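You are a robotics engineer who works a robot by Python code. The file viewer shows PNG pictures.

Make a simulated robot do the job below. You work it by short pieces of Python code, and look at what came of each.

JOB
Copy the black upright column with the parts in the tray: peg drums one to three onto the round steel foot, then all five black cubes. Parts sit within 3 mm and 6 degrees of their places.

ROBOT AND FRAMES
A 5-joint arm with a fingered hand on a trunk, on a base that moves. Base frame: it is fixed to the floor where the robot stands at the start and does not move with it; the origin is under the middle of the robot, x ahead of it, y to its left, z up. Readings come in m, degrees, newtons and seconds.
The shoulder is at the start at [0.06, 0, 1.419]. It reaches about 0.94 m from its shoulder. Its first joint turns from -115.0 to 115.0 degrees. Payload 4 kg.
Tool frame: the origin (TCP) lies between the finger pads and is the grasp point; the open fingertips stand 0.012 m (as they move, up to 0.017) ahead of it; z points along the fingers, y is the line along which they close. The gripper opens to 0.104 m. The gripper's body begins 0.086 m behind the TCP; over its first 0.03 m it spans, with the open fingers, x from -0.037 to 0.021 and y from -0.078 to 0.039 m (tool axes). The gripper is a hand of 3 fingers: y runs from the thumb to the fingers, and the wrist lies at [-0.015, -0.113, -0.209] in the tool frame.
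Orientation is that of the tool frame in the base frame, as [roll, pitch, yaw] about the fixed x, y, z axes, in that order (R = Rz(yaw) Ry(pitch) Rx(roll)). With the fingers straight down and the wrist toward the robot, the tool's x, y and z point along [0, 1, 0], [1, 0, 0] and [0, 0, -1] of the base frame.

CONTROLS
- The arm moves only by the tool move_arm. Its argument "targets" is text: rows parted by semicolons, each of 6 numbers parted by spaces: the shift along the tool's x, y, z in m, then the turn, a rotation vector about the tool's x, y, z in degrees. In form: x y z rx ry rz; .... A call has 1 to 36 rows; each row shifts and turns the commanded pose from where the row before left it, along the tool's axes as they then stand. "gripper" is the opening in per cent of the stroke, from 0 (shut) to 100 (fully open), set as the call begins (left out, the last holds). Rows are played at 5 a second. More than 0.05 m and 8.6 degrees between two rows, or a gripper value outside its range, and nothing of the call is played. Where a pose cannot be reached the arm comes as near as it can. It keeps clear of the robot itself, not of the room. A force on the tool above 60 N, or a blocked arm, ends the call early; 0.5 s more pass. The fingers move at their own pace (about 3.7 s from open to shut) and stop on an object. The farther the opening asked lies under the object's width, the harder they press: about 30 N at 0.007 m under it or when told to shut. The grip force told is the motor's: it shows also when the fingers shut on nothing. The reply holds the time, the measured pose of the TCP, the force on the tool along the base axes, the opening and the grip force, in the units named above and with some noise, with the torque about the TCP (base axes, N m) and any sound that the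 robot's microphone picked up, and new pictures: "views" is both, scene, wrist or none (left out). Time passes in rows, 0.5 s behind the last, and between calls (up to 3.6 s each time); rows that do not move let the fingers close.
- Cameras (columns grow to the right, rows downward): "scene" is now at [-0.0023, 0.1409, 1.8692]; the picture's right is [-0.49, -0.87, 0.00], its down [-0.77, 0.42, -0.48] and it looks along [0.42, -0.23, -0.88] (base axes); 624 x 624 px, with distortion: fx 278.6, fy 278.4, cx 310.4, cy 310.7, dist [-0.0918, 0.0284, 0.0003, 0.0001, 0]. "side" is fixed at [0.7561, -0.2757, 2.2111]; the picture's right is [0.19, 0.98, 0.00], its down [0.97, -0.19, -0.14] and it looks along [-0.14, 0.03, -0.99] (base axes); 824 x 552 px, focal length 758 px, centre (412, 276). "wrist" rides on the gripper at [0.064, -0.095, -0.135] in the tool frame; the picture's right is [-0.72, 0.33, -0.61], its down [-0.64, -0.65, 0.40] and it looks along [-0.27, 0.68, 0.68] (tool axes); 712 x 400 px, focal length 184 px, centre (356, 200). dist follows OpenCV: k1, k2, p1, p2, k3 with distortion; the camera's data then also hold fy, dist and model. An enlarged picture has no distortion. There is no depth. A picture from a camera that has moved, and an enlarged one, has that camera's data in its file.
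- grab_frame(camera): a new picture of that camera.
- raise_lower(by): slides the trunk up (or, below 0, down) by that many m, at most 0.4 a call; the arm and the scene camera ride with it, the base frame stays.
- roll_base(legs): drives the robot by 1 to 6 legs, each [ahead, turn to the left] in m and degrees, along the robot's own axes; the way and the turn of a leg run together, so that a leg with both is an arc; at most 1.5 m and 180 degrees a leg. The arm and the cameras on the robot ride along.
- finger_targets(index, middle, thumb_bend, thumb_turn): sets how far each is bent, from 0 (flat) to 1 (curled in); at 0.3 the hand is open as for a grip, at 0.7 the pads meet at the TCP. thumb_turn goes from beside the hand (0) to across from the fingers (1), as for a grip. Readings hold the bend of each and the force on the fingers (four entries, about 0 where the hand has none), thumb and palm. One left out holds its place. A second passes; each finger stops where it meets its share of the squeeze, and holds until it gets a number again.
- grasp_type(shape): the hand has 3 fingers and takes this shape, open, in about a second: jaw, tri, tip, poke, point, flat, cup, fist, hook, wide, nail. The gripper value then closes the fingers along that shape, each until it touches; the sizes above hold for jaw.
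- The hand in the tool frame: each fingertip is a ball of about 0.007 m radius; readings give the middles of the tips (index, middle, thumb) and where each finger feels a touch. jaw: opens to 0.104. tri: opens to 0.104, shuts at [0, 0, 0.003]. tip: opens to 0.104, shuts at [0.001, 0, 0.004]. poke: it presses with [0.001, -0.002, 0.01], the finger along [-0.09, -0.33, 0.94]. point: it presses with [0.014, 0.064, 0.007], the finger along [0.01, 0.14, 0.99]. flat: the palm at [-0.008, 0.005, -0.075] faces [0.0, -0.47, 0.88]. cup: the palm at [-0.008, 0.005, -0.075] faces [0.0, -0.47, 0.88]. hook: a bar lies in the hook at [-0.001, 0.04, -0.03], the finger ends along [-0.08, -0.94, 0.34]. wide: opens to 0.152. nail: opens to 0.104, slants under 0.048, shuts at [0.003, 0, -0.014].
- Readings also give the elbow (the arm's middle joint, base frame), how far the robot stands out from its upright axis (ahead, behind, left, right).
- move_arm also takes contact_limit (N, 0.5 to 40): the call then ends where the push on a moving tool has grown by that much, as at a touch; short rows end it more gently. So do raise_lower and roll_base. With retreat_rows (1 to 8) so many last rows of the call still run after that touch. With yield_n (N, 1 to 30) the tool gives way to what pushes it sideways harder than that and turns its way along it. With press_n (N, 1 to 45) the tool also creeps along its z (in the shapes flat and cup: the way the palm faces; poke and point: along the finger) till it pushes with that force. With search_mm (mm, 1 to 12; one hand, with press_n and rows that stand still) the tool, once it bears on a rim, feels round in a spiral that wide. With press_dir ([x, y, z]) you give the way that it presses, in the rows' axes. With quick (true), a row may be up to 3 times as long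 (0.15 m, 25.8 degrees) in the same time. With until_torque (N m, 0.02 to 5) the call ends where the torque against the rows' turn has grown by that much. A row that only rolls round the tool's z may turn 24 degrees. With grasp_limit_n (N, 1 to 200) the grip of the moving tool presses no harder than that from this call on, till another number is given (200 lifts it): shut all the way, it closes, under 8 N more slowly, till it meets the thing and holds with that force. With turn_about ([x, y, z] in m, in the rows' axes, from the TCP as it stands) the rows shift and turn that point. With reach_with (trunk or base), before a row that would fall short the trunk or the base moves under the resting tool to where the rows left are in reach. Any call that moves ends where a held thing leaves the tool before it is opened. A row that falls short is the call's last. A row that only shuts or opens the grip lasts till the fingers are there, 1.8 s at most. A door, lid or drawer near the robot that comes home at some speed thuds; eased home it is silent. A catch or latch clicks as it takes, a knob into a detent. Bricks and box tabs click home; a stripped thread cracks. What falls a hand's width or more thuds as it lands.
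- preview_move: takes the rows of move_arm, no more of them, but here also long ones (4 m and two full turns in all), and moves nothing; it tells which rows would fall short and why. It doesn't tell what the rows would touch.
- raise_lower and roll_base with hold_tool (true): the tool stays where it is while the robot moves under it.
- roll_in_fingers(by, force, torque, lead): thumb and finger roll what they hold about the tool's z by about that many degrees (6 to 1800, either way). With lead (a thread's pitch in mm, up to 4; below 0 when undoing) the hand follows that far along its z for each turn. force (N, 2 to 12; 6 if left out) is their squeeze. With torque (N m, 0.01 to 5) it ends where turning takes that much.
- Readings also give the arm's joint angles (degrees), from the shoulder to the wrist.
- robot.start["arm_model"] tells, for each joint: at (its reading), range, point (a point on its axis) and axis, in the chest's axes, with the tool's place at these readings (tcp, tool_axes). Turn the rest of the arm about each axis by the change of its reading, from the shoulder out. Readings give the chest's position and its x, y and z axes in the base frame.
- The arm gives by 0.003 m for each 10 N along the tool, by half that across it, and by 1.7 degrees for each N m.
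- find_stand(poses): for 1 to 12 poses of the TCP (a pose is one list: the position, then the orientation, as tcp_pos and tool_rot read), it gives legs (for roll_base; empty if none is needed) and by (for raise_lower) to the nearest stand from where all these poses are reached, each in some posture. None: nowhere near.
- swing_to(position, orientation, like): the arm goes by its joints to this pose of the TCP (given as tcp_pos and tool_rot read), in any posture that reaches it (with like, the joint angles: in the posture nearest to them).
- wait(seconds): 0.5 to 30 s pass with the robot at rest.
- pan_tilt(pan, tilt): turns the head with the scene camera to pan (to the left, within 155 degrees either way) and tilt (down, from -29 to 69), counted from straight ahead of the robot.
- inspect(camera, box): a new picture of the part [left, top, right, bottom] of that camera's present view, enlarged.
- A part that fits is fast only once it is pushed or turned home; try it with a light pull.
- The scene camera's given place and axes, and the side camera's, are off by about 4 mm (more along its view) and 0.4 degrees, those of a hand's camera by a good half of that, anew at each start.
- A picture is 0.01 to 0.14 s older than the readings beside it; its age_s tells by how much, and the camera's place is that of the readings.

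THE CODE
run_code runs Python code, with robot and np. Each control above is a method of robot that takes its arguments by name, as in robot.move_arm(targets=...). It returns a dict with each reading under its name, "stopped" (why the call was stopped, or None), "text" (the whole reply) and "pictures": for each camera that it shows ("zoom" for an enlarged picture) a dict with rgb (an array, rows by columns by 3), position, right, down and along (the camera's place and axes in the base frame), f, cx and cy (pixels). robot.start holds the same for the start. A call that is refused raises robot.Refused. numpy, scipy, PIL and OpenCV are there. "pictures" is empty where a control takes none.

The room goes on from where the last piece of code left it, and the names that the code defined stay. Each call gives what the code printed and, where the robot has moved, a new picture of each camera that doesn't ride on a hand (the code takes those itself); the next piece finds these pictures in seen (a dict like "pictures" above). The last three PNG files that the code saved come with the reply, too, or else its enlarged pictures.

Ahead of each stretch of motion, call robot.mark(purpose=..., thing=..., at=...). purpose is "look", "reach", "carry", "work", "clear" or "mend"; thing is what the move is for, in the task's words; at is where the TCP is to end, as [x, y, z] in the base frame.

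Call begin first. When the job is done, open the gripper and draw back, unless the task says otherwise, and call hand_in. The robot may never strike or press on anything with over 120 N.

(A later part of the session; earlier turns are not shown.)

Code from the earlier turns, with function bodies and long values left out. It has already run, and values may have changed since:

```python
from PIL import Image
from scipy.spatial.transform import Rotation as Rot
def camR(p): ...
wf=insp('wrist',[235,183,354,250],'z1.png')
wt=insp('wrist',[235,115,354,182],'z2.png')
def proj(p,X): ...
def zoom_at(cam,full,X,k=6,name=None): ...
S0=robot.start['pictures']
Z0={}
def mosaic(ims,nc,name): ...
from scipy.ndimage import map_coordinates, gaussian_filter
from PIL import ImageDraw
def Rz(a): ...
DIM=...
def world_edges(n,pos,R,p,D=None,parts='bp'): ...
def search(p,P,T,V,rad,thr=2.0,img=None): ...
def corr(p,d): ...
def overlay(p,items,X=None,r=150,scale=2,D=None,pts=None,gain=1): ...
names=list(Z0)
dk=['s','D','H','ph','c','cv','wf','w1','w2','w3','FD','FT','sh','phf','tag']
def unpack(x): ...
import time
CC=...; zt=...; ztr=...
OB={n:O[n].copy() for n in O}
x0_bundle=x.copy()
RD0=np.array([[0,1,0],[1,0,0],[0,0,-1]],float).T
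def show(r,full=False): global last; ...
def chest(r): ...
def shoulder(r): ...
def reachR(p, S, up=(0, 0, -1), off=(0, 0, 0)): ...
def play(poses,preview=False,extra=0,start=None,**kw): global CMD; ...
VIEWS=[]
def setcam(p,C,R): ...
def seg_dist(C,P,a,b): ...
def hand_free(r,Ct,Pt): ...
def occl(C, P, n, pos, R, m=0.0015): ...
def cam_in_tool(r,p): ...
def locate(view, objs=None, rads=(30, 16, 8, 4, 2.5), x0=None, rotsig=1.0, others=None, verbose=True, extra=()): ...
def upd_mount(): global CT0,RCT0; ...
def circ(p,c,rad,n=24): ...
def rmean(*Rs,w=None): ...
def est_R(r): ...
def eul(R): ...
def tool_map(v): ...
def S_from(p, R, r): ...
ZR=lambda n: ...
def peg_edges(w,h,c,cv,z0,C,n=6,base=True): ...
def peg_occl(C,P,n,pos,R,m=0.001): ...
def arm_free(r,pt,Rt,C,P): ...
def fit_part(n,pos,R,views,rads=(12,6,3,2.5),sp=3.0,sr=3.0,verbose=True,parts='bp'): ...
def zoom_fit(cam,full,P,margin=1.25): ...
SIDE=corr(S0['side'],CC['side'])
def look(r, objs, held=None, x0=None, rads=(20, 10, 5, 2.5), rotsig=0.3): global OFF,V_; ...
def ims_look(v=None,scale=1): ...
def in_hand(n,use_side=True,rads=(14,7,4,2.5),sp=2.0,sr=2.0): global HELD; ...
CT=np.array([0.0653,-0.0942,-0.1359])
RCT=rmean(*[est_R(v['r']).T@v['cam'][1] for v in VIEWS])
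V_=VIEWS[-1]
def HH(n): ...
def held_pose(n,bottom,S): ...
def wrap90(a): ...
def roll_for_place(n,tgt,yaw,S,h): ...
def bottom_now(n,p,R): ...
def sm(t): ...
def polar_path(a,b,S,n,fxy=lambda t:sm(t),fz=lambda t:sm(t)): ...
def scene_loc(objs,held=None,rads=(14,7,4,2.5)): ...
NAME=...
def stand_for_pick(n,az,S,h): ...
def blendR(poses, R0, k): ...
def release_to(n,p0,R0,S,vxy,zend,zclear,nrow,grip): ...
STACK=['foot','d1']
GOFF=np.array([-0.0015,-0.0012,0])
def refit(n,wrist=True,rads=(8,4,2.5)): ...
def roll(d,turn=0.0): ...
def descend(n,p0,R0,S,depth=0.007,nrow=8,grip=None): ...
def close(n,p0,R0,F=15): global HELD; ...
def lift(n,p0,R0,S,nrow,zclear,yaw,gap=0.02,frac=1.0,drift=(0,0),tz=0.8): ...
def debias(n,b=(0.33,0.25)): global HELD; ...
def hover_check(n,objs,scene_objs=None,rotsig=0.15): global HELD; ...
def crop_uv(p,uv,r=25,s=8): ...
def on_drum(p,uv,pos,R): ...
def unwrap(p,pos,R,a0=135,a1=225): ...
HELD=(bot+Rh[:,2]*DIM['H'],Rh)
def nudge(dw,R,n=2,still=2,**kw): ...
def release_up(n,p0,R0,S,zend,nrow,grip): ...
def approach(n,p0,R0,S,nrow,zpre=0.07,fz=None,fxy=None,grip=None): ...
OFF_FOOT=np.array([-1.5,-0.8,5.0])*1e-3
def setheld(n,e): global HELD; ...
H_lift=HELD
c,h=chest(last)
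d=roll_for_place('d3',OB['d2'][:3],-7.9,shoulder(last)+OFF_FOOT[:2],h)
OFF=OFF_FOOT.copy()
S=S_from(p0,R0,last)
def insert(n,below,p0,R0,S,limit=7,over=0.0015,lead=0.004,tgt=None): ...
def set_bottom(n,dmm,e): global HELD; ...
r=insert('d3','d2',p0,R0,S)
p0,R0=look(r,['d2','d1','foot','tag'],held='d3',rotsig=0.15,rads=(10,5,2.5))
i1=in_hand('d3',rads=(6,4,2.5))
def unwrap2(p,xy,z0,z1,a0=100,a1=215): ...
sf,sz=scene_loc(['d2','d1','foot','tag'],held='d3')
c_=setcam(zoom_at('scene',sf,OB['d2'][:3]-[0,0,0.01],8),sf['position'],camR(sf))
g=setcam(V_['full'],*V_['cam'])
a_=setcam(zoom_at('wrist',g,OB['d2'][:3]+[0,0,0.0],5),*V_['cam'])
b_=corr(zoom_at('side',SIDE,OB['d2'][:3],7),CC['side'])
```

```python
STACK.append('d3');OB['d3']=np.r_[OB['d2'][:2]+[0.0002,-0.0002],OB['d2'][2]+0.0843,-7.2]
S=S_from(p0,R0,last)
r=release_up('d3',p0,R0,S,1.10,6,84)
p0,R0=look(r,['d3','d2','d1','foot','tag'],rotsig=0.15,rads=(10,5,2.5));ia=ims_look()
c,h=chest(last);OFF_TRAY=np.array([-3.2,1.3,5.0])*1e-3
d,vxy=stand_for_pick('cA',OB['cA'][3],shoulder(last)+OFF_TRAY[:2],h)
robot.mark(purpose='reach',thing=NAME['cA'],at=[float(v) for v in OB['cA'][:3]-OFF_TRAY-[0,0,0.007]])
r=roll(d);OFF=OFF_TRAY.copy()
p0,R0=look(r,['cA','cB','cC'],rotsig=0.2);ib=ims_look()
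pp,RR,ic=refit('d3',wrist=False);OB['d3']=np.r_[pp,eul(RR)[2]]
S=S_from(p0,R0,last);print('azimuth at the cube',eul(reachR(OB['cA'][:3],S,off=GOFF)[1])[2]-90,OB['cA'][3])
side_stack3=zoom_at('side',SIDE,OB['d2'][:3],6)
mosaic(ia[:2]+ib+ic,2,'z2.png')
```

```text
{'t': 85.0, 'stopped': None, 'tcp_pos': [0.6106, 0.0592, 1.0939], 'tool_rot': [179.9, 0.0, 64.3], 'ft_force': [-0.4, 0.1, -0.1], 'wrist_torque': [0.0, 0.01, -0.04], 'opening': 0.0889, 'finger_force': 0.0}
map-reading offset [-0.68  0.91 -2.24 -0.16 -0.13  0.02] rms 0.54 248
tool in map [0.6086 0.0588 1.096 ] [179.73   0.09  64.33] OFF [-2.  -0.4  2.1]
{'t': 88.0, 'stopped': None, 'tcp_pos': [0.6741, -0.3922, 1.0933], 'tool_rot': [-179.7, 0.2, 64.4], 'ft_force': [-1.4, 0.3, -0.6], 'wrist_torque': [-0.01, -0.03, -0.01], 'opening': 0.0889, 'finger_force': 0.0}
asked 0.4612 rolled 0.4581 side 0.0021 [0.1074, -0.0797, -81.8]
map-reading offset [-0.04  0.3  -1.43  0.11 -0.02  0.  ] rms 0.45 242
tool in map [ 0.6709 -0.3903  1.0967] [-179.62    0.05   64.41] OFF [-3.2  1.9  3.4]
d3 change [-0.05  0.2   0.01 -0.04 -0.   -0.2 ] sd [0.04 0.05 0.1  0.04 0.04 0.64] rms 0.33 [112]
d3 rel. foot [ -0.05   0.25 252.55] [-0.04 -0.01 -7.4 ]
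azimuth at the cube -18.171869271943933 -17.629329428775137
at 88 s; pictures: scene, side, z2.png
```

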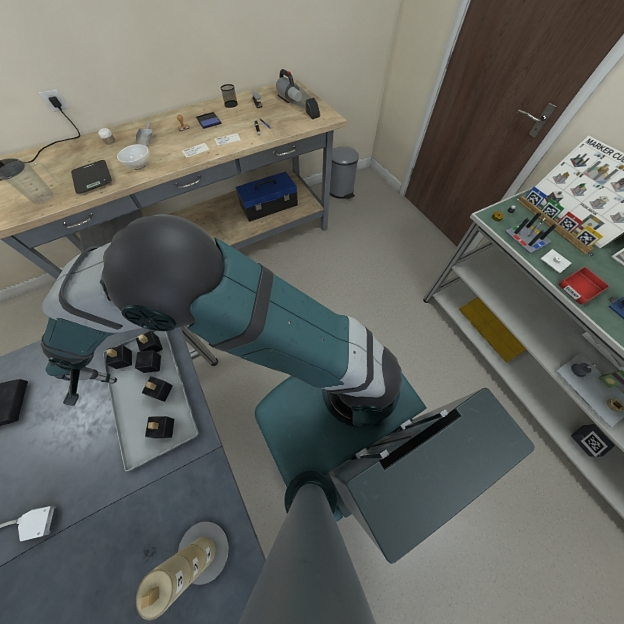

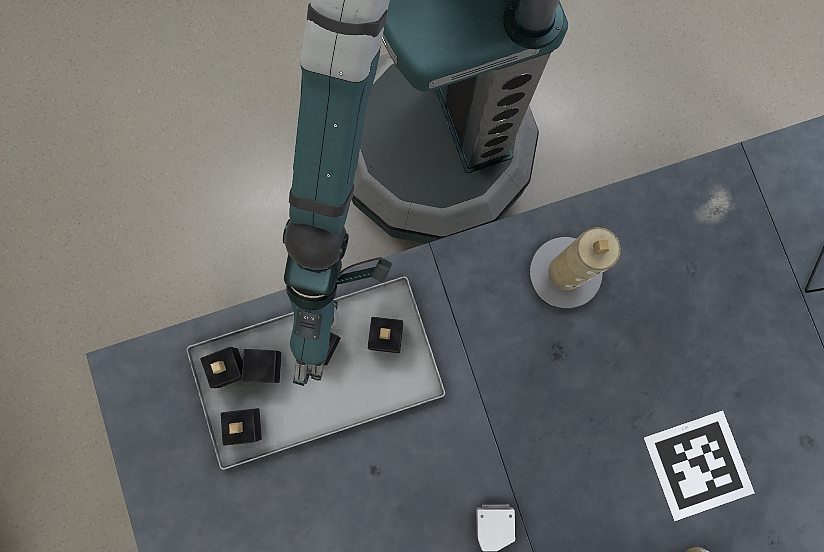

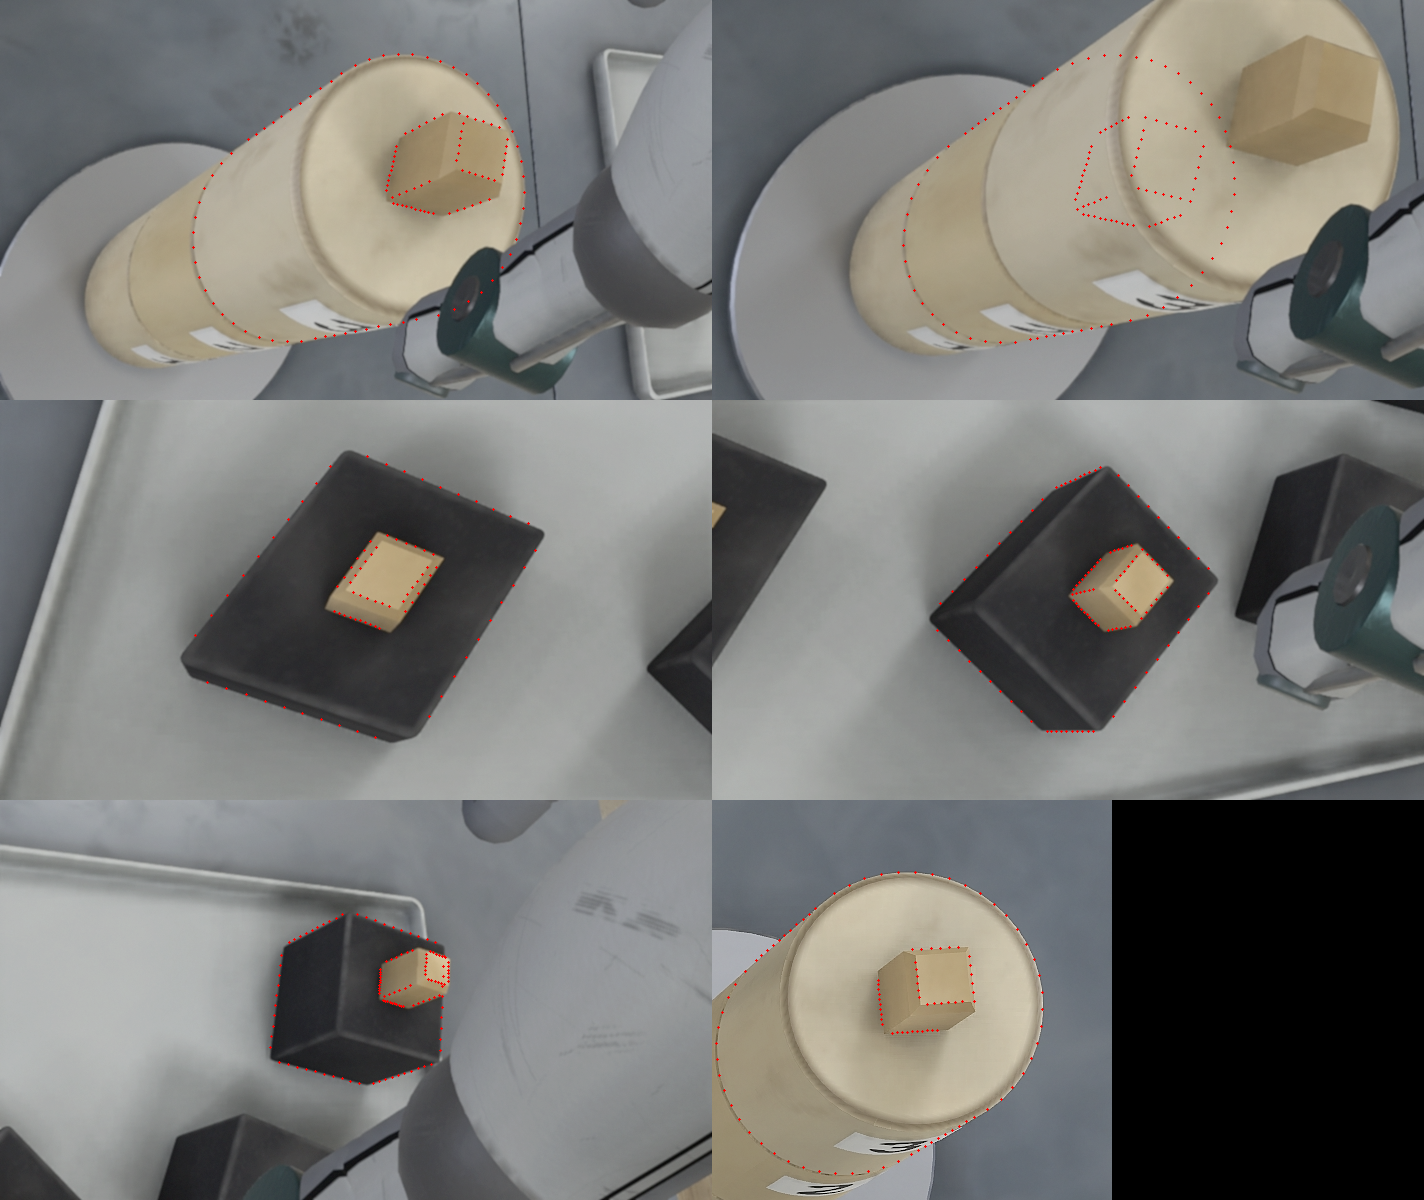

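```python
from scipy.sparse import lil_matrix
INIT={n:unpack(x0_bundle)[2][n].copy() for n in names}
INST=dict(INIT);INST.update({n+'p':OB[n].copy() for n in ('d1','d2','d3')})
TT={'d1':(19,33),'d2':(43,54),'d3':(68.5,82)}
def inst_at(t):
    out={}
    for n in names:
        if n in TT and t>TT[n][0]:
            if t>TT[n][1]: out[n]=n+'p'
        else: out[n]=n
    return out
BV=[dict(r={a:b for a,b in robot.start.items() if a!='pictures'},z={'foot':wf,'tag':wt},raw=S0['wrist'],cam=(corr(wf,CC['wrist'])['position'],camR(corr(wf,CC['wrist']))))]+[v for v in VIEWS if abs(v['r']['t']-18.7)>0.05]
for v in BV:
    raw=v.get('raw',v.get('full'));r=v['r'];Rt=rmean(est_R(r),camR(raw)@RCT0.T,w=[2,1]);v['prior']=((np.array(r['tcp_pos'])+raw['position']-Rt@CT0)/2,Rt)
OBS=[]
for n in Z0:
    for c in ('side','scene'): OBS.append(dict(cam=c,img=Z0[n][c],n=n,inst=n,t=0,view=None))
for n in ('foot','d1','d2','d3'): OBS.append(dict(cam='side',img=side_stack3,n=n,inst=inst_at(88)[n],t=88,view=None))
for k,v in enumerate(BV):
    for n,p in v['z'].items(): OBS.append(dict(cam=k,img=p,n=n,inst=inst_at(v['r']['t'])[n],t=v['r']['t'],view=v))
IN=list(INST);ND=len(dk);o_d=18;o_z=o_d+ND;o_o=o_z+2;o_v=o_o+3*len(IN)
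def unp(x):
    cc={'side':np.r_[x[0:3]*1e-3,x[3:6]],'scene':np.r_[x[6:9]*1e-3,x[9:12]]};ct=CT+x[12:15]*1e-3;rct=Rot.from_rotvec(np.radians(x[15:18])).as_matrix()@RCT
    D=dict(DIM);D.update({k:v*1e-3 for k,v in zip(dk,x[o_d:o_z])});zt,ztr=x[o_z:o_o]*1e-3;O={}
    for i,n in enumerate(IN):
        z=zt+0.0003 if n=='tag' else zt+D['FT'] if n=='foot' else zt+D['FT']+int(n[1])*D['H'] if n[-1]=='p' else ztr+(D['H'] if n[0]=='d' else D['sh'])
        j=o_o+3*i;O[n]=np.array([x[j]*1e-3,x[j+1]*1e-3,z,x[j+2]])
    cams=[]
    for k,v in enumerate(BV):
        j=o_v+6*k;Rt=Rot.from_rotvec(np.radians(x[j+3:j+6])).as_matrix()@v['prior'][1];cams.append((v['prior'][0]+x[j:j+3]*1e-3+Rt@ct,Rt@rct))
    return cc,ct,rct,D,O,cams,zt,ztr
xb=np.r_[CC['side'][:3]*1e3,CC['side'][3:],CC['scene'][:3]*1e3,CC['scene'][3:],np.zeros(6),[DIM[k]*1e3 for k in dk],zt*1e3,ztr*1e3,np.concatenate([[INST[n][0]*1e3,INST[n][1]*1e3,INST[n][3]] for n in IN]),
  np.concatenate([np.r_[(tool_map(v)[0]-v['prior'][0])*1e3,np.degrees(Rot.from_matrix(tool_map(v)[1]@v['prior'][1].T).as_rotvec())] for v in BV])]
def camof(o,U): return corr(o['img'],U[0][o['cam']]) if isinstance(o['cam'],str) else setcam(o['img'],*U[5][o['cam']])
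def rematch(x,rad):
    U=unp(x);D,O=U[3],U[4]
    for o in OBS:
        p=camof(o,U);C=p['position'];a=O[o['inst']];P,T,V=world_edges(o['n'],a[:3],Rz(a[3]),p,D)
        if o['n']!='tag': V=V&~peg_occl(C,P,o['n'],a[:3],Rz(a[3]))
        for m,mi in inst_at(o['t']).items():
            if m not in (o['n'],'tag') and np.linalg.norm(O[mi][:2]-a[:2])<0.16 and (np.linalg.norm(O[mi][:2]-a[:2])>0.01 or O[mi][2]>a[2]): V&=~occl(C,P,m,O[mi][:3],Rz(O[mi][3]))
        v=o['view']
        if v is not None:
            R=camR(p);V&=hand_free(v['r'],CT,((P-C)@R)@RCT.T+CT)
            if 'held' in v: hn,_,_,H_=v['held'];V&=~occl(C,P,hn,C+R@RCT.T@(H_[0]-CT),R@RCT.T@H_[1],0.002)
        o['m']=search(p,P,T,V,rad,thr=1.2,img=o['img'])
def resb(x):
    U=unp(x);D,O=U[3],U[4];out=[]
    for o in OBS:
        q,nn,ok=o['m'];p=camof(o,U);a=O[o['inst']];P=world_edges(o['n'],a[:3],Rz(a[3]),p,D)[0];e=np.sum((proj(p,P[ok])-q[ok])*nn[ok],1)
        out.append(np.sign(e)*np.sqrt(np.log1p((e/0.7)**2))*0.7)
    return np.r_[np.concatenate(out),x[:18]/np.array([2.5,2.5,5,.25,.25,.25]*2+[.5,.5,.5,.5,.5,.5]),x[o_v:]/np.tile([.5,.5,.5,.06,.06,.06],len(BV))]
def sparsity():
    m=sum(o['m'][2].sum() for o in OBS);A=lil_matrix((m+18+6*len(BV),len(xb)),dtype=int);i=0
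    for o in OBS:
        k=o['m'][2].sum();cols=list(range(o_d,o_o))+list(o_o+3*IN.index(o['inst'])+np.arange(3))
        cols+=list(range(0,6)) if o['cam']=='side' else list(range(6,12)) if o['cam']=='scene' else list(range(12,18))+list(o_v+6*o['cam']+np.arange(6))
        if k: A[i:i+k,cols]=1
        i+=k
    for j in range(18):A[i+j,j]=1
    for j in range(6*len(BV)):A[i+18+j,o_v+j]=1
    return A
from scipy.optimize._numdiff import approx_derivative
t0=time.time();rematch(xb,3.5);print(len(OBS),len(xb),time.time()-t0)
def gn(x,iters):
    A=sparsity()
    for it in range(iters):
        f=resb(x);J=approx_derivative(resb,x,method='2-point',abs_step=1e-4,f0=f,sparsity=A).toarray()
        dx=-np.linalg.solve(J.T@J+1e-4*np.eye(len(x)),J.T@f);best=min([(np.sum(resb(x+s*dx)**2),s) for s in (1,0.6,0.3)]);x=x+best[1]*dx;print(np.sum(f**2),best,time.time()-t0)
    return x
xb=gn(xb,3)
```

```text
95 218 1.127047061920166
4345.3418240339315 (np.float64(1276.1963324795008), 1) 3.947413444519043
1276.1963324795008 (np.float64(1253.6308982095752), 1) 6.817139625549316
1253.6308982095752 (np.float64(1250.6011354182142), 1) 9.652377367019653
at 88 s; pictures: none, as the robot has not moved
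```

```python
t0=time.time()
for k in range(2):
    rematch(xb,2.5);xb=gn(xb,2)
U=unp(xb);print(U[0],U[1],xb[15:18]);print({k:round(float(v)*1e3,2) for k,v in U[3].items()},U[6:]);
for n,a in U[4].items(): print(n,a,((a-INST[n])*[1e3,1e3,1e3,1]).round(2))
print(np.c_[[v['r']['t'] for v in BV],xb[o_v:].reshape(-1,6)].round(2));print(np.sqrt(np.mean(resb(xb)**2)))
```

```text
1069.1042530744712 (np.float64(1068.1469020010052), 0.6) 3.8228201866149902
1068.1469020010052 (np.float64(1066.8131427580724), 1) 6.600814342498779
1064.8519058654833 (np.float64(1063.6023692200974), 0.6) 10.307653903961182
1063.6023692200974 (np.float64(1063.1948600146754), 1) 12.981982946395874
{'side': array([ 0.0003,  0.0063, -0.0027,  0.1026,  0.0662, -0.075 ]), 'scene': array([ 0.0028,  0.0014, -0.0029, -0.0301, -0.208 ,  0.0559])} [ 0.0662 -0.0949 -0.1365] [-0.0259  0.0083 -0.1503]
{'s': 59.09, 'D': 69.97, 'H': 84.96, 'ph': 32.24, 'c': 2.04, 'cv': 3.94, 'wf': 26.13, 'w1': 23.05, 'w2': 20.06, 'w3': 17.22, 'FD': 138.49, 'FT': 11.19, 'rr': 1.5, 'sh': 59.73, 'phf': 31.65, 'tag': 160.19} (np.float64(0.7594239678127682), np.float64(0.7626214691040447))
foot [ 0.6083  0.057   0.7706 -8.1782] [ 1.6   1.28 -5.46  0.09]
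d1 [ 0.7651 -0.4931  0.8476 21.5531] [ 4.06 -1.94 -4.99  0.39]
d2 [ 0.7385 -0.2859  0.8476 -1.7549] [ 3.38 -0.72 -4.99  0.08]
d3 [ 0.7519 -0.39    0.8476 28.5515] [ 3.75 -1.32 -4.99  0.33]
cA [  0.6637  -0.3055   0.8224 -17.3841] [ 2.85 -1.02 -5.39  0.25]
cB [  0.6561  -0.4324   0.8224 -36.9005] [ 3.22 -1.93 -5.39  0.12]
cC [ 0.7785 -0.5972  0.8224 -4.7276] [ 4.44 -2.67 -5.39  0.12]
cD [ 0.6665 -0.6116  0.8224 10.3966] [ 3.73 -3.07 -5.39  0.33]
cE [  0.6767  -0.5423   0.8224 -13.2864] [ 3.58 -2.53 -5.39  0.14]
tag [ 1.0097  0.2243  0.7597 97.5918] [ 3.24  3.41 -5.58  0.12]
d1p [ 0.6082  0.057   0.8556 -3.0894] [ 1.49  1.41 -4.63  4.59]
d2p [ 0.6081  0.0573  0.9405 -7.1252] [ 1.58  1.29 -3.78  0.57]
d3p [ 0.6084  0.0569  1.0255 -6.7883] [ 1.73  0.87 -3.14  0.61]
[[ 0.   -0.9  -0.34 -1.13  0.01  0.03 -0.02]
 [11.7   0.58 -0.11  0.14 -0.    0.04  0.05]
 [14.2  -0.48  0.78  0.67  0.01  0.04  0.03]
 [16.2  -0.78  0.63 -0.56 -0.01  0.01  0.01]
 [21.2   0.31 -0.12 -0.07 -0.02  0.04  0.03]
 [25.9   0.42 -0.16  0.35 -0.04 -0.01  0.03]
 [29.   -0.73  0.37  0.6   0.04 -0.03 -0.02]
 [32.4  -0.14  0.62  0.27  0.03 -0.02 -0.01]
 [35.9   0.11 -0.59 -0.15 -0.03 -0.   -0.01]
 [38.5   0.53 -0.73 -0.21  0.04  0.01 -0.03]
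 [40.5   0.37  0.04 -0.32  0.   -0.01  0.01]
 [46.1  -0.25 -0.34  0.43 -0.03  0.01  0.01]
 [48.6   0.49 -0.04  0.54  0.01 -0.04  0.02]
 [52.2   0.07 -0.03 -0.08 -0.   -0.01 -0.04]
 [53.1  -0.07 -0.07  0.13 -0.01  0.03  0.05]
 [56.1   0.36 -0.61  0.14 -0.03 -0.03 -0.07]
 [60.6   0.02  0.01  0.63  0.03  0.   -0.  ]
 [64.1  -0.52  0.12 -0.47 -0.02 -0.01  0.  ]
 [65.9  -0.13 -0.82 -0.02 -0.03 -0.01  0.01]
 [73.3   0.17  0.63  0.05  0.02 -0.   -0.04]
 [77.7   1.16  0.47 -0.7  -0.04 -0.03  0.  ]
 [81.5  -0.45 -0.11 -0.04  0.02  0.   -0.05]
 [85.   -0.03  0.41 -0.39 -0.1  -0.07 -0.  ]
 [88.   -0.11  0.18  0.21  0.04 -0.01  0.02]]
0.39273743097305724
at 88 s; pictures: none, as the robot has not moved
```

```python
CC['side']=U[0]['side'];CC['scene']=U[0]['scene'];dCT=U[1]-CT;CT=U[1];RCT=U[2];DIM.update(U[3]);DIM['sh']=0.0595;SIDE=corr(S0['side'],CC['side']);zt=U[6]
for n,ni in inst_at(88).items(): OB[n]=U[4][ni].copy()
OB['d1'][3]=-7.5;FY=OB['foot'][3];GOFF=np.array([-0.0015,-0.002,0]);OFF=np.zeros(3);OFF_FOOT=np.zeros(3);OFF_TRAY=np.zeros(3)
p0,R0=look(last,['cA','cB','cC'],rotsig=0.15);S=S_from(p0,R0,last);print(S,shoulder(last))
pp,RR,ic=refit('d3',wrist=False)
r=approach('cA',p0,R0,S,11,zpre=0.06,grip=78)
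p0,R0=look(r,['cA','cB'],rotsig=0.15);S=S_from(p0,R0,last);ia=ims_look()
r=descend('cA',p0,R0,S,nrow=7,depth=0.010)
p0,R0=look(r,['cA','cB'],rotsig=0.15,rads=(10,5,2.5));ib=ims_look();vpre=V_
mosaic(ia+ib,2,'z2.png')
r=close('cA',p0,R0)
```

```text
map-reading offset [-0.59 -0.05 -0.23  0.02 -0.01  0.02] rms 0.27 247
tool in map [ 0.6736 -0.3922  1.093 ] [-179.65    0.12   64.43] OFF [-0.5  0.  -0.3]
[ 0.115  -0.1394] [ 0.1149 -0.1406]
d3 change [ 0.    0.04 -0.    0.03  0.04 -0.17] sd [0.04 0.05 0.1  0.05 0.05 0.69] rms 0.38 [112]
d3 rel. foot [  0.08  -0.12 254.87] [ 0.02  0.05 -6.95]
{'t': 90.5, 'stopped': None, 'tcp_pos': [0.6672, -0.3049, 0.8815], 'tool_rot': [179.9, -0.1, 71.7], 'ft_force': [-0.4, 0.3, -0.3], 'wrist_torque': [-0.01, 0.0, 0.0], 'opening': 0.082, 'finger_force': 0.1}
map-reading offset [-0.2   0.11  0.98 -0.02  0.02  0.03] rms 0.32 171
tool in map [ 0.6665 -0.3048  0.8822] [179.92  -0.05  71.69] OFF [-0.7  0.1  0.7]
{'t': 92.1, 'stopped': None, 'tcp_pos': [0.667, -0.3024, 0.8115], 'tool_rot': [179.9, -0.1, 71.7], 'ft_force': [-0.7, 0.2, -0.6], 'wrist_torque': [0.0, 0.0, 0.01], 'opening': 0.082, 'finger_force': 0.1}
map-reading offset [-0.11 -1.44  0.02  0.01 -0.   -0.02] rms 0.32 85
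tool in map [ 0.6661 -0.3037  0.8122] [179.89  -0.13  71.68] OFF [-0.9 -1.3  0.7]
part in tool [ -2.4  -1.7 -10.1] [-0.13  0.11  0.94]
{'t': 94.1, 'stopped': None, 'tcp_pos': [0.667, -0.3023, 0.8118], 'tool_rot': [179.8, -0.1, 71.7], 'ft_force': [-1.1, -0.7, -0.2], 'wrist_torque': [0.01, -0.01, -0.03], 'opening': 0.0525, 'finger_force': 15.1}
[10.0, 5.4, 0.1, 0.1, 15.4, 0.0] [[0.0063, 0.0301, 0.004], [-0.0105, 0.0314, 0.0045], [0.0004, -0.0397, 0.0031]] [[0.0065, 0.0256, 0.0036], [-0.0108, 0.0254, 0.0038], [0.0003, -0.0349, 0.0032]]
at 94 s; pictures: scene, side, z2.png
```

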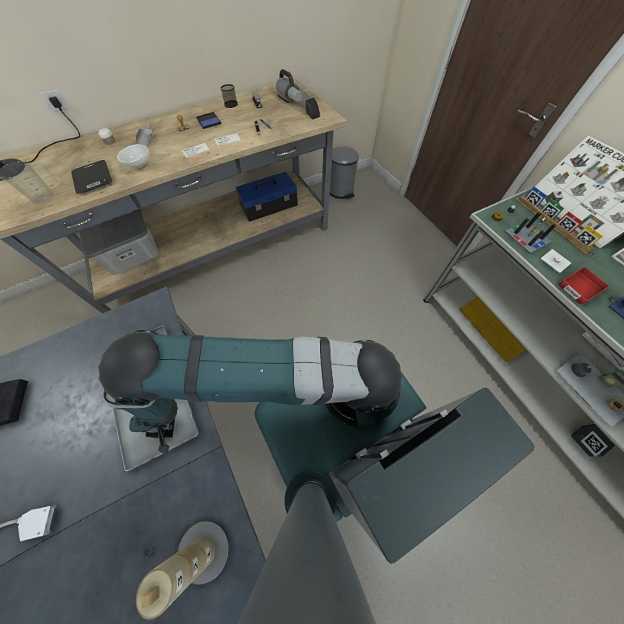

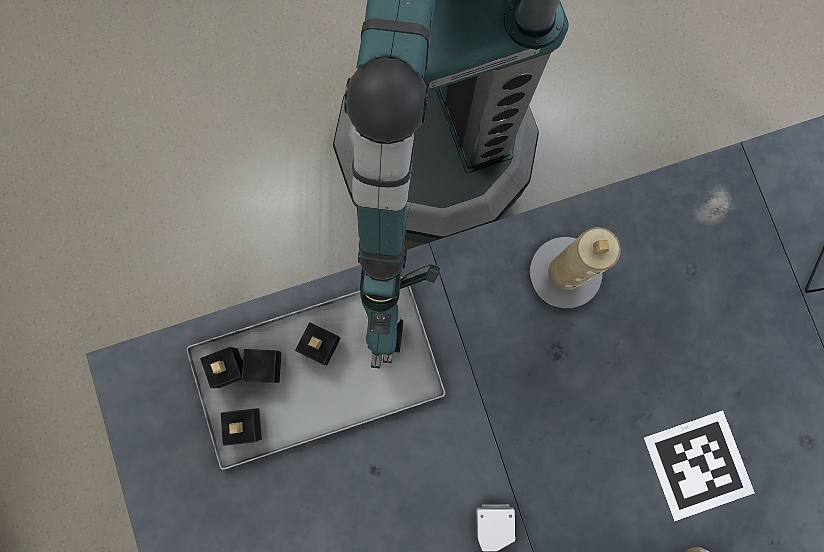

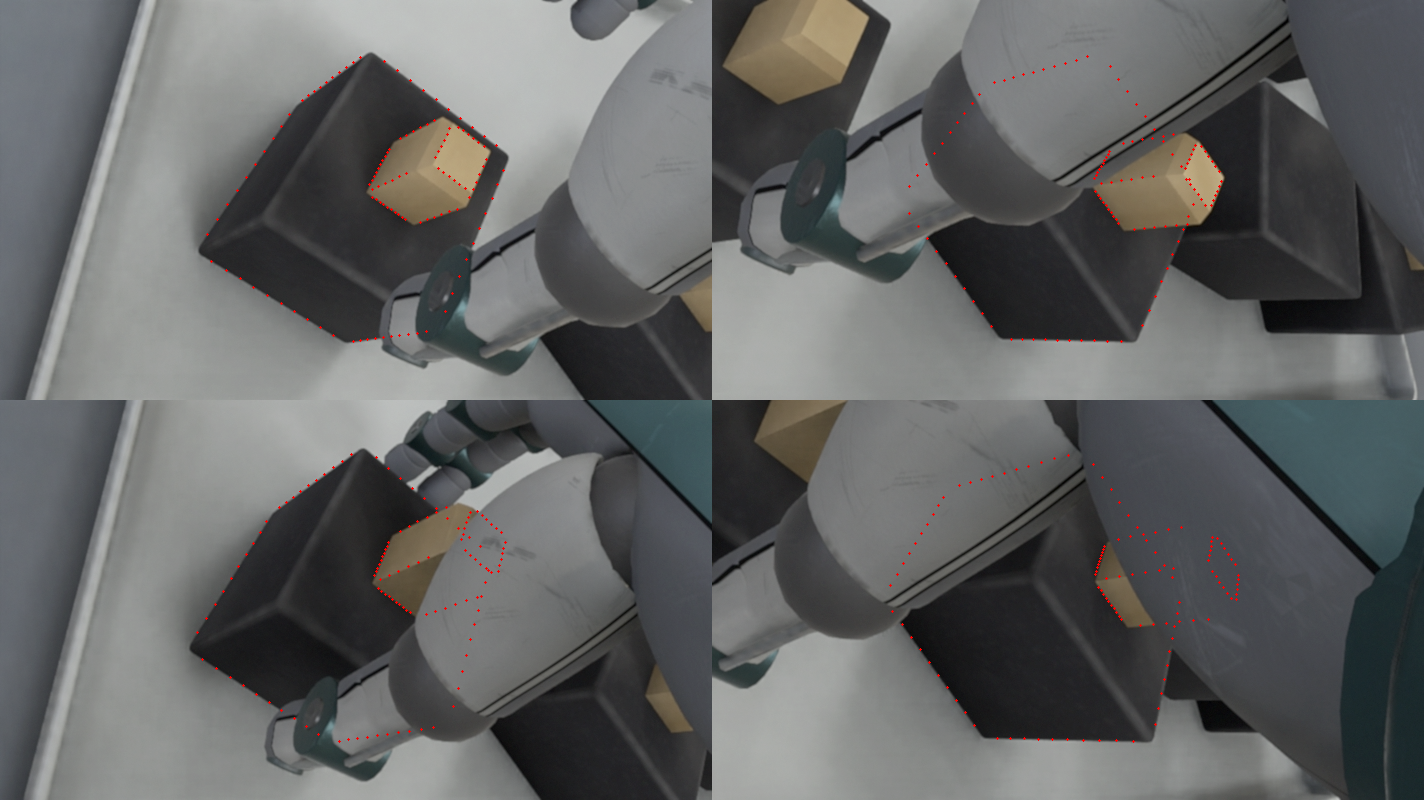

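```python
HELD=(HELD[0]+[0,-0.002,0],HELD[1]);S=S_from(p0,R0,last);YT=-7.4
r=lift('cA',p0,R0,S,15,0.865,YT,tz=0.95)
p0,R0=look(r,['d3','cB','cC'],held='cA',rotsig=0.1);i1=in_hand('cA',rads=(18,9,4,2.5));mosaic(i1+ims_look(),2,'z2.png')
```

```text
planned roll -0.26166440627213006 via [ 0.6451 -0.2022  1.0775]
{'t': 97.4, 'stopped': None, 'tcp_pos': [0.6483, -0.1997, 1.1239], 'tool_rot': [-179.7, -0.1, 81.8], 'ft_force': [-0.2, 0.7, -0.3], 'wrist_torque': [0.02, 0.01, 0.0], 'opening': 0.0516, 'finger_force': 14.8}
map-reading offset [ 0.75  0.85  0.18 -0.04 -0.01  0.05] rms 0.40 240
tool in map [ 0.6483 -0.2002  1.1249] [-179.7    -0.05   81.86] OFF [-0.  -0.5  1. ]
cA change [ 0.52 -0.56 -0.37 -0.13  0.31  0.75] sd [0.23 0.18 0.3  0.18 0.26 0.18] rms 0.36 [44, 13]
held: in tool [-2.9 -3.1 -9.8] rot in tool [-0.3   0.4   1.68] | world [ 0.6448 -0.2026  1.1347] [-0.24  0.7  -6.46]
at 97 s; pictures: scene, side, z2.png
```

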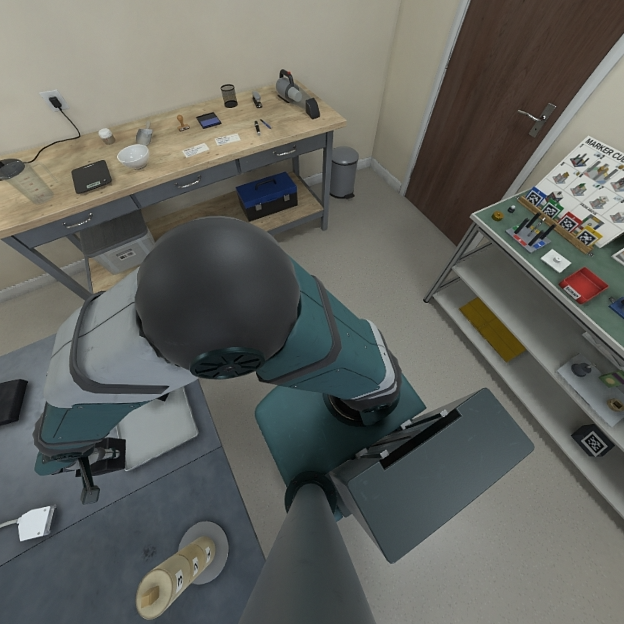

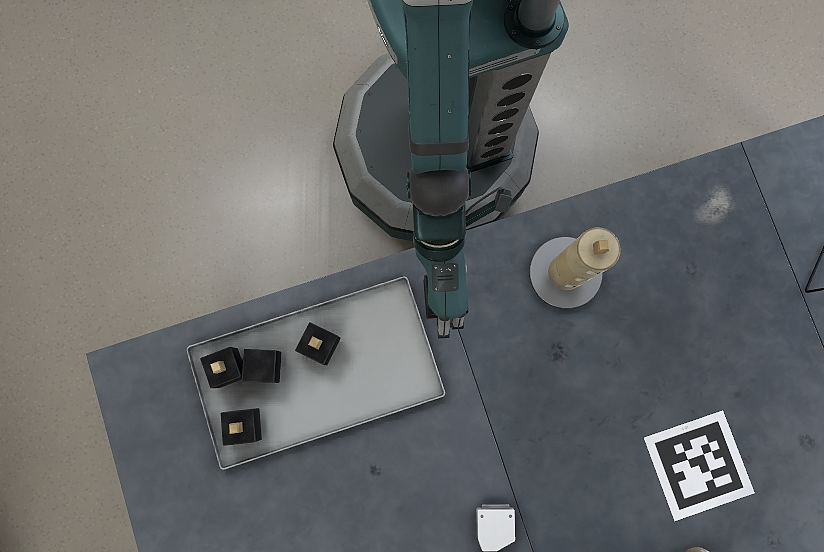

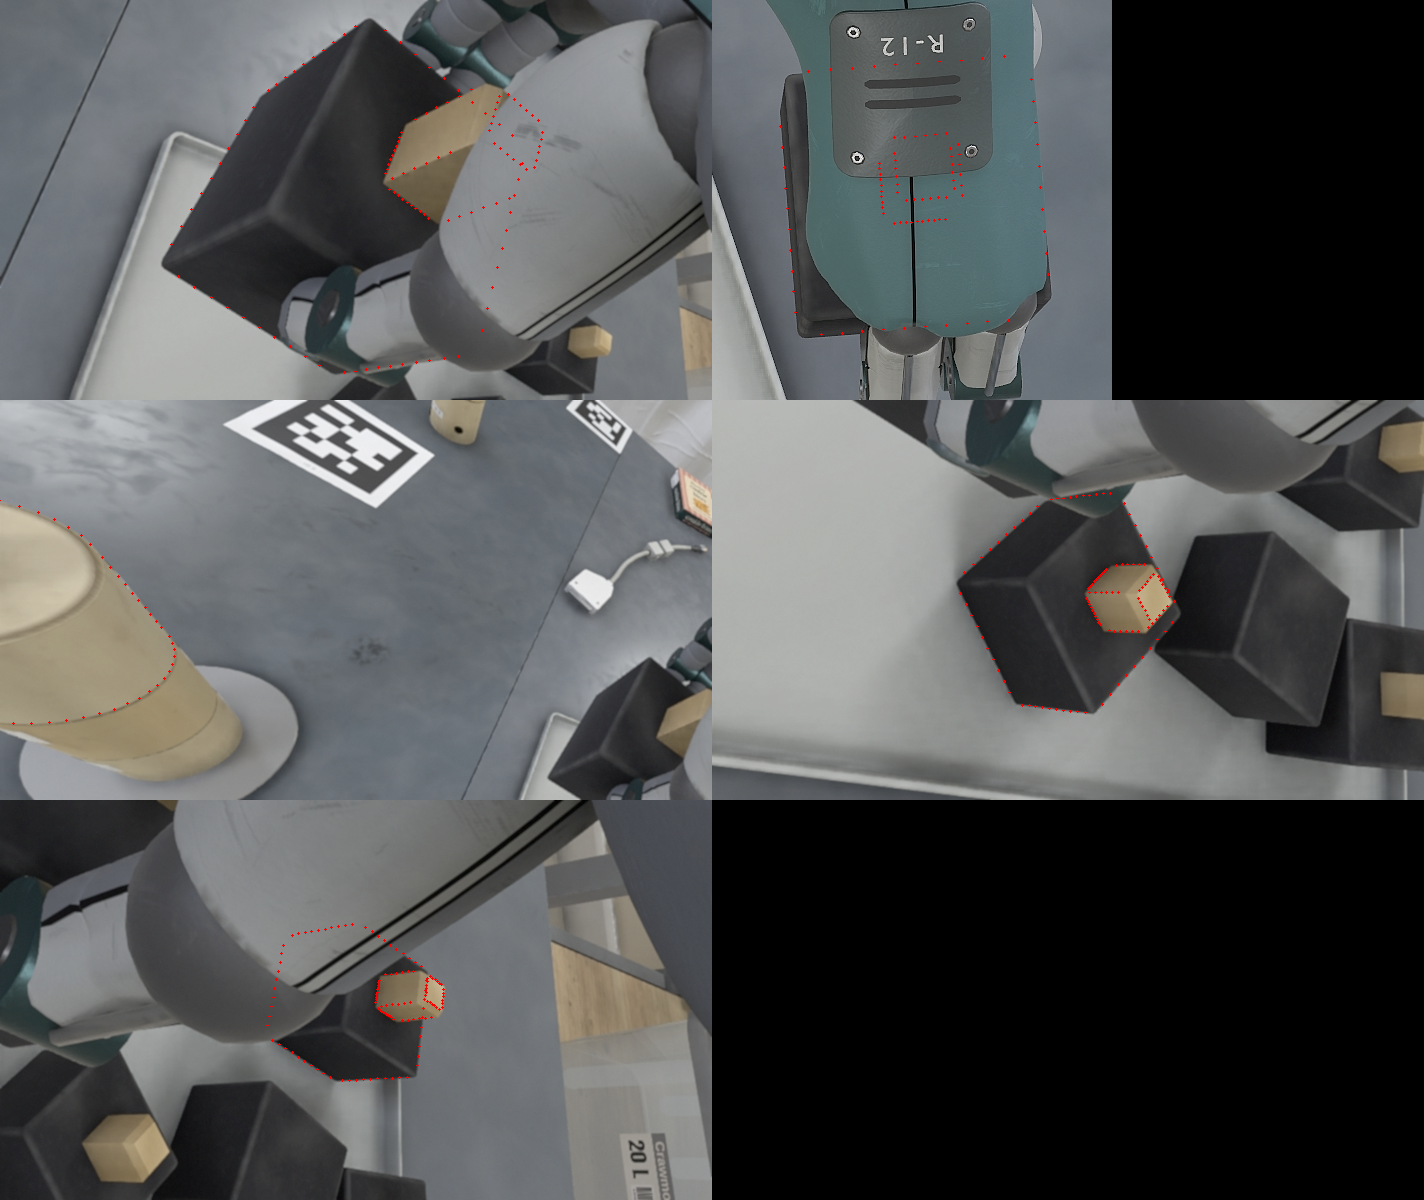

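```python
H_lift=HELD;c,h=chest(last);d=roll_for_place('cA',OB['d3'][:3],YT,shoulder(last),h)
r=roll(d);OFF=np.zeros(3)
p0,R0=hover_check('cA',['d3','d2','foot','tag'],['d3','d2','d1','foot','tag'],rotsig=0.1)
S=S_from(p0,R0,last);print(eul(held_pose('cA',OB['d3'][:3],S)[1]@HELD[1]),HELD[0],eul(RD0@HELD[1]))
print('with the pose from the lift',(p0+R0@(H_lift[0]-H_lift[1][:,2]*DIM['sh'])-OB['d3'][:3])*1e3)
```

```text
{'t': 99.4, 'stopped': None, 'tcp_pos': [0.6103, 0.0622, 1.1243], 'tool_rot': [-179.7, -0.1, 81.6], 'ft_force': [0.5, -0.1, -0.3], 'wrist_torque': [0.0, -0.01, -0.02], 'opening': 0.0512, 'finger_force': 15.0}
asked -0.2669 rolled -0.2633 side -0.0004 [0.0701, 0.181, -81.9]
map-reading offset [ 0.84 -0.57  0.15 -0.01 -0.03  0.03] rms 0.47 155
tool in map [0.6112 0.0617 1.1245] [-179.71   -0.1    81.71] OFF [ 0.9 -0.5  0.2]
cA change [ 0.08  0.37  0.59 -0.04  0.28 -0.37] sd [0.13 0.1  0.19 0.13 0.19 0.2 ] rms 0.44 [45, 28]
held: in tool [ -2.5  -3.1 -10.3] rot in tool [-0.37  0.67  1.31] | world [0.6079 0.0596 1.1349] [-0.27  0.97 -6.98]
bottom - top [-1.59  2.58 49.88]
scene [ 0.4   2.01 -0.46 -0.03 -0.14 -0.05] rms 0.42 [58, 39, 38, 36, 27]
cA change [-0.27  0.86 -1.24 -0.59 -0.24  0.06] sd [0.15 0.18 0.21 0.21 0.23 0.24] rms 0.29 [27, 19]
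[-1.61  2.83 48.64] [-0.82  0.65 -6.93]
cA change [ 0.35 -0.3  -0.62  0.44  0.37 -0.23] sd [0.15 0.11 0.2  0.14 0.2  0.2 ] rms 0.54 [45, 29, 18]
[-1.62  2.74 49.27] [ 0.12  1.39 -7.2 ]
[ 0.     -0.     -7.3226] [-0.0028 -0.0027 -0.0097] [0.0168 1.0935 1.0874]
with the pose from the lift [-1.3725  2.2444 49.2848]
at 99 s; pictures: scene, side, z2.png
```

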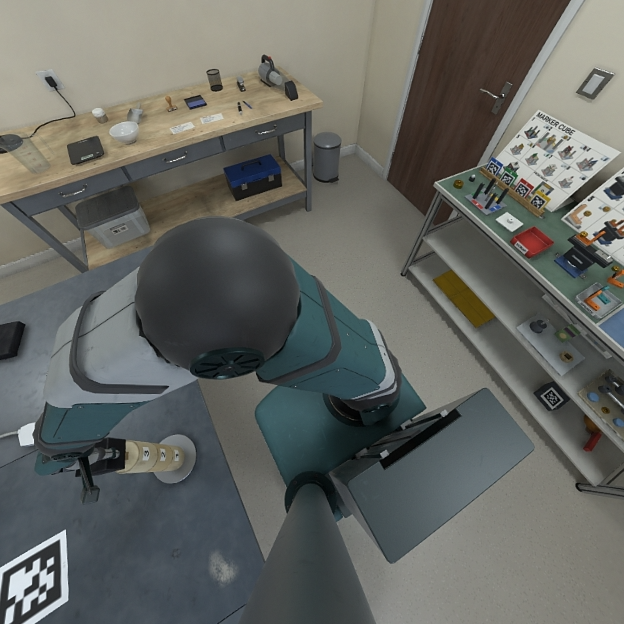

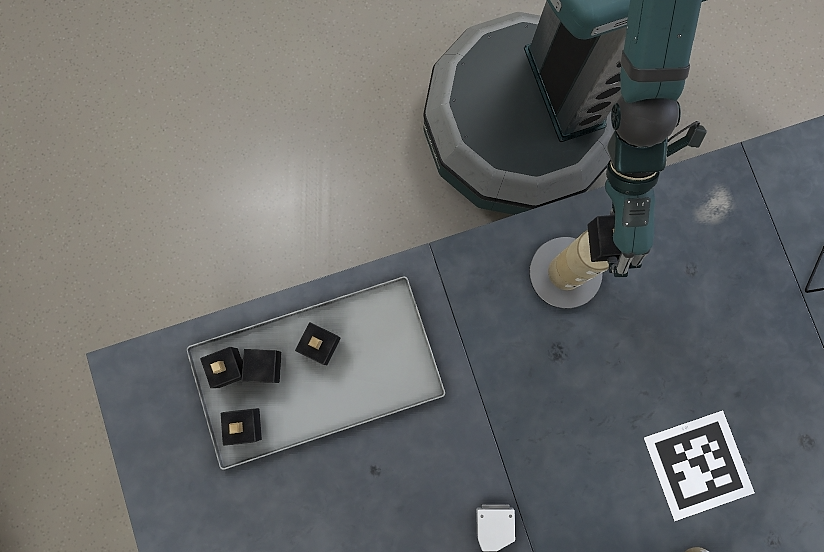

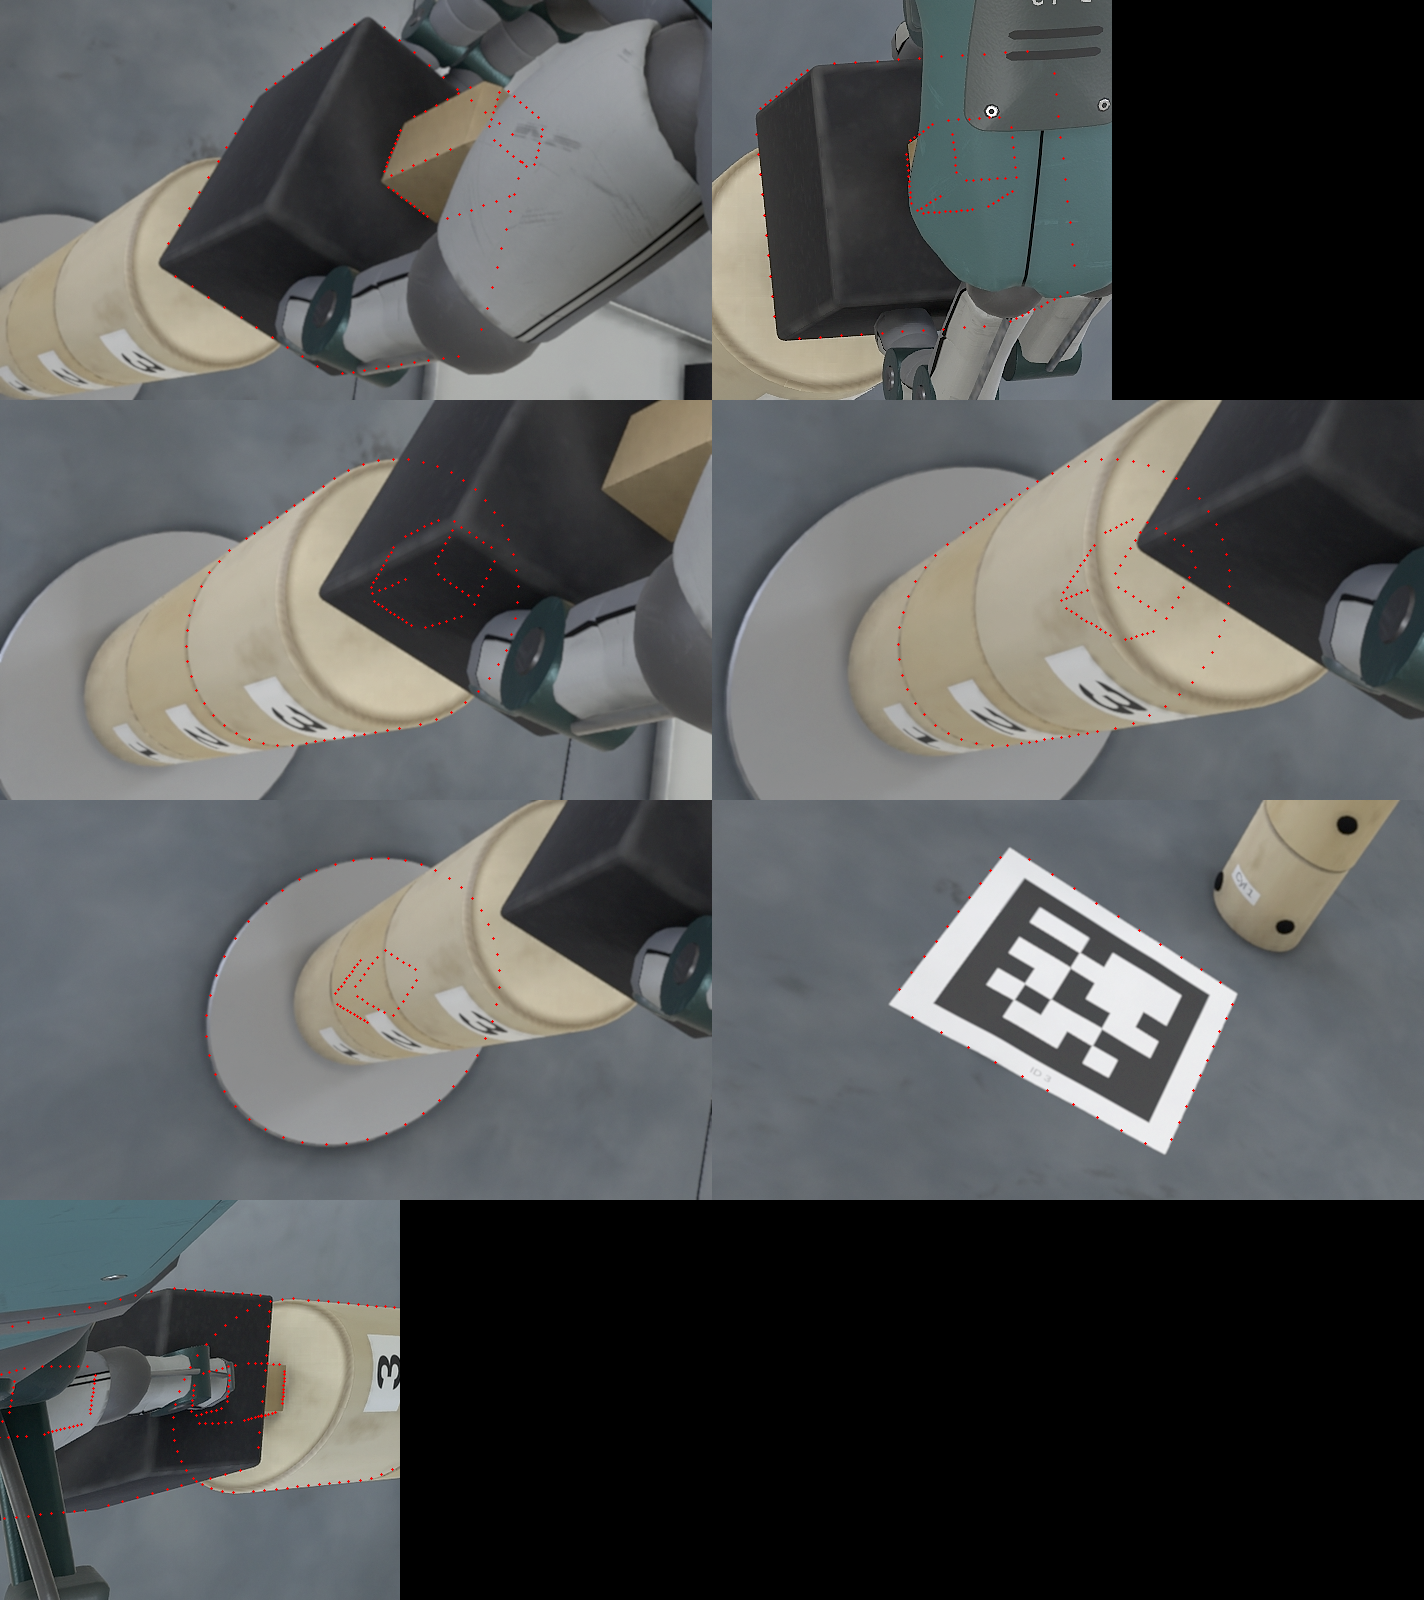

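```python
set_bottom('cA',[-1.58,2.62,49.3],[-0.28,0.45,1.4])
r=insert('cA','d3',p0,R0,S,over=0.0012)
def seated_check(n,objs):
    global p0,R0
    below=STACK[-1]
    p0,R0=look(last,objs,held=n,rotsig=0.1,rads=(10,5,2.5));print('bottom - top (as held)',(bottom_now(n,p0,R0)-OB[below][:3])*1e3);i1=in_hand(n,rads=(6,4,2.5));print('bottom - top',(bottom_now(n,p0,R0)-OB[below][:3])*1e3)
    sf=robot.grab_frame(camera='scene')['pictures']['scene']
    mosaic(i1,2,'z2.png');overlay(zoom_at('scene',sf,OB[below][:3],5),[],scale=1.5,gain=1.5).save('z3.png')
seated_check('cA',['d3','d2','foot','tag'])
```

```text
yaw at goal [ 0.    0.   -7.43]
{'t': 103.2, 'stopped': None, 'tcp_pos': [0.6123, 0.0601, 1.0767], 'tool_rot': [179.8, -0.1, 81.4], 'ft_force': [0.2, -0.3, 2.7], 'wrist_torque': [-0.03, 0.0, 0.02], 'opening': 0.0514, 'finger_force': 15.2}
went down 0.04760000000000009 of 0.0492999999999999
-81.9]
stands out: [0.286, 0.286, 0.582, 0.326]
chest position: [0.0693, 0.1836, 1.2588]
chest axes: [[0.139, -0.9903, 0.0], [0.9903, 0.139, -0.0001], [0.0001, 0.0, 1.0]]
head pan, tilt: [-29.0, 61.1]
map-reading offset [-1.11 -0.25 -1.06  0.03 -0.04  0.  ] rms 0.46 148
tool in map [0.6122 0.0594 1.0759] [179.72  -0.16  81.4 ] OFF [-0.1 -0.7 -0.8]
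bottom - top (as held) [-0.0968  0.3496  0.614 ]
cA change [-0.22  0.44  0.9  -0.03 -0.18 -0.94] sd [0.14 0.11 0.2  0.14 0.19 0.19] rms 0.47 [46, 25]
held: in tool [ -2.2  -3.6 -10.7] rot in tool [-0.29  0.27  0.46] | world [0.6083 0.0578 1.0865] [-0.13 -0.02 -8.14]
bottom - top [-0.137   0.757   1.5122]
at 103 s; pictures: scene, side, z2.png, z3.png
```

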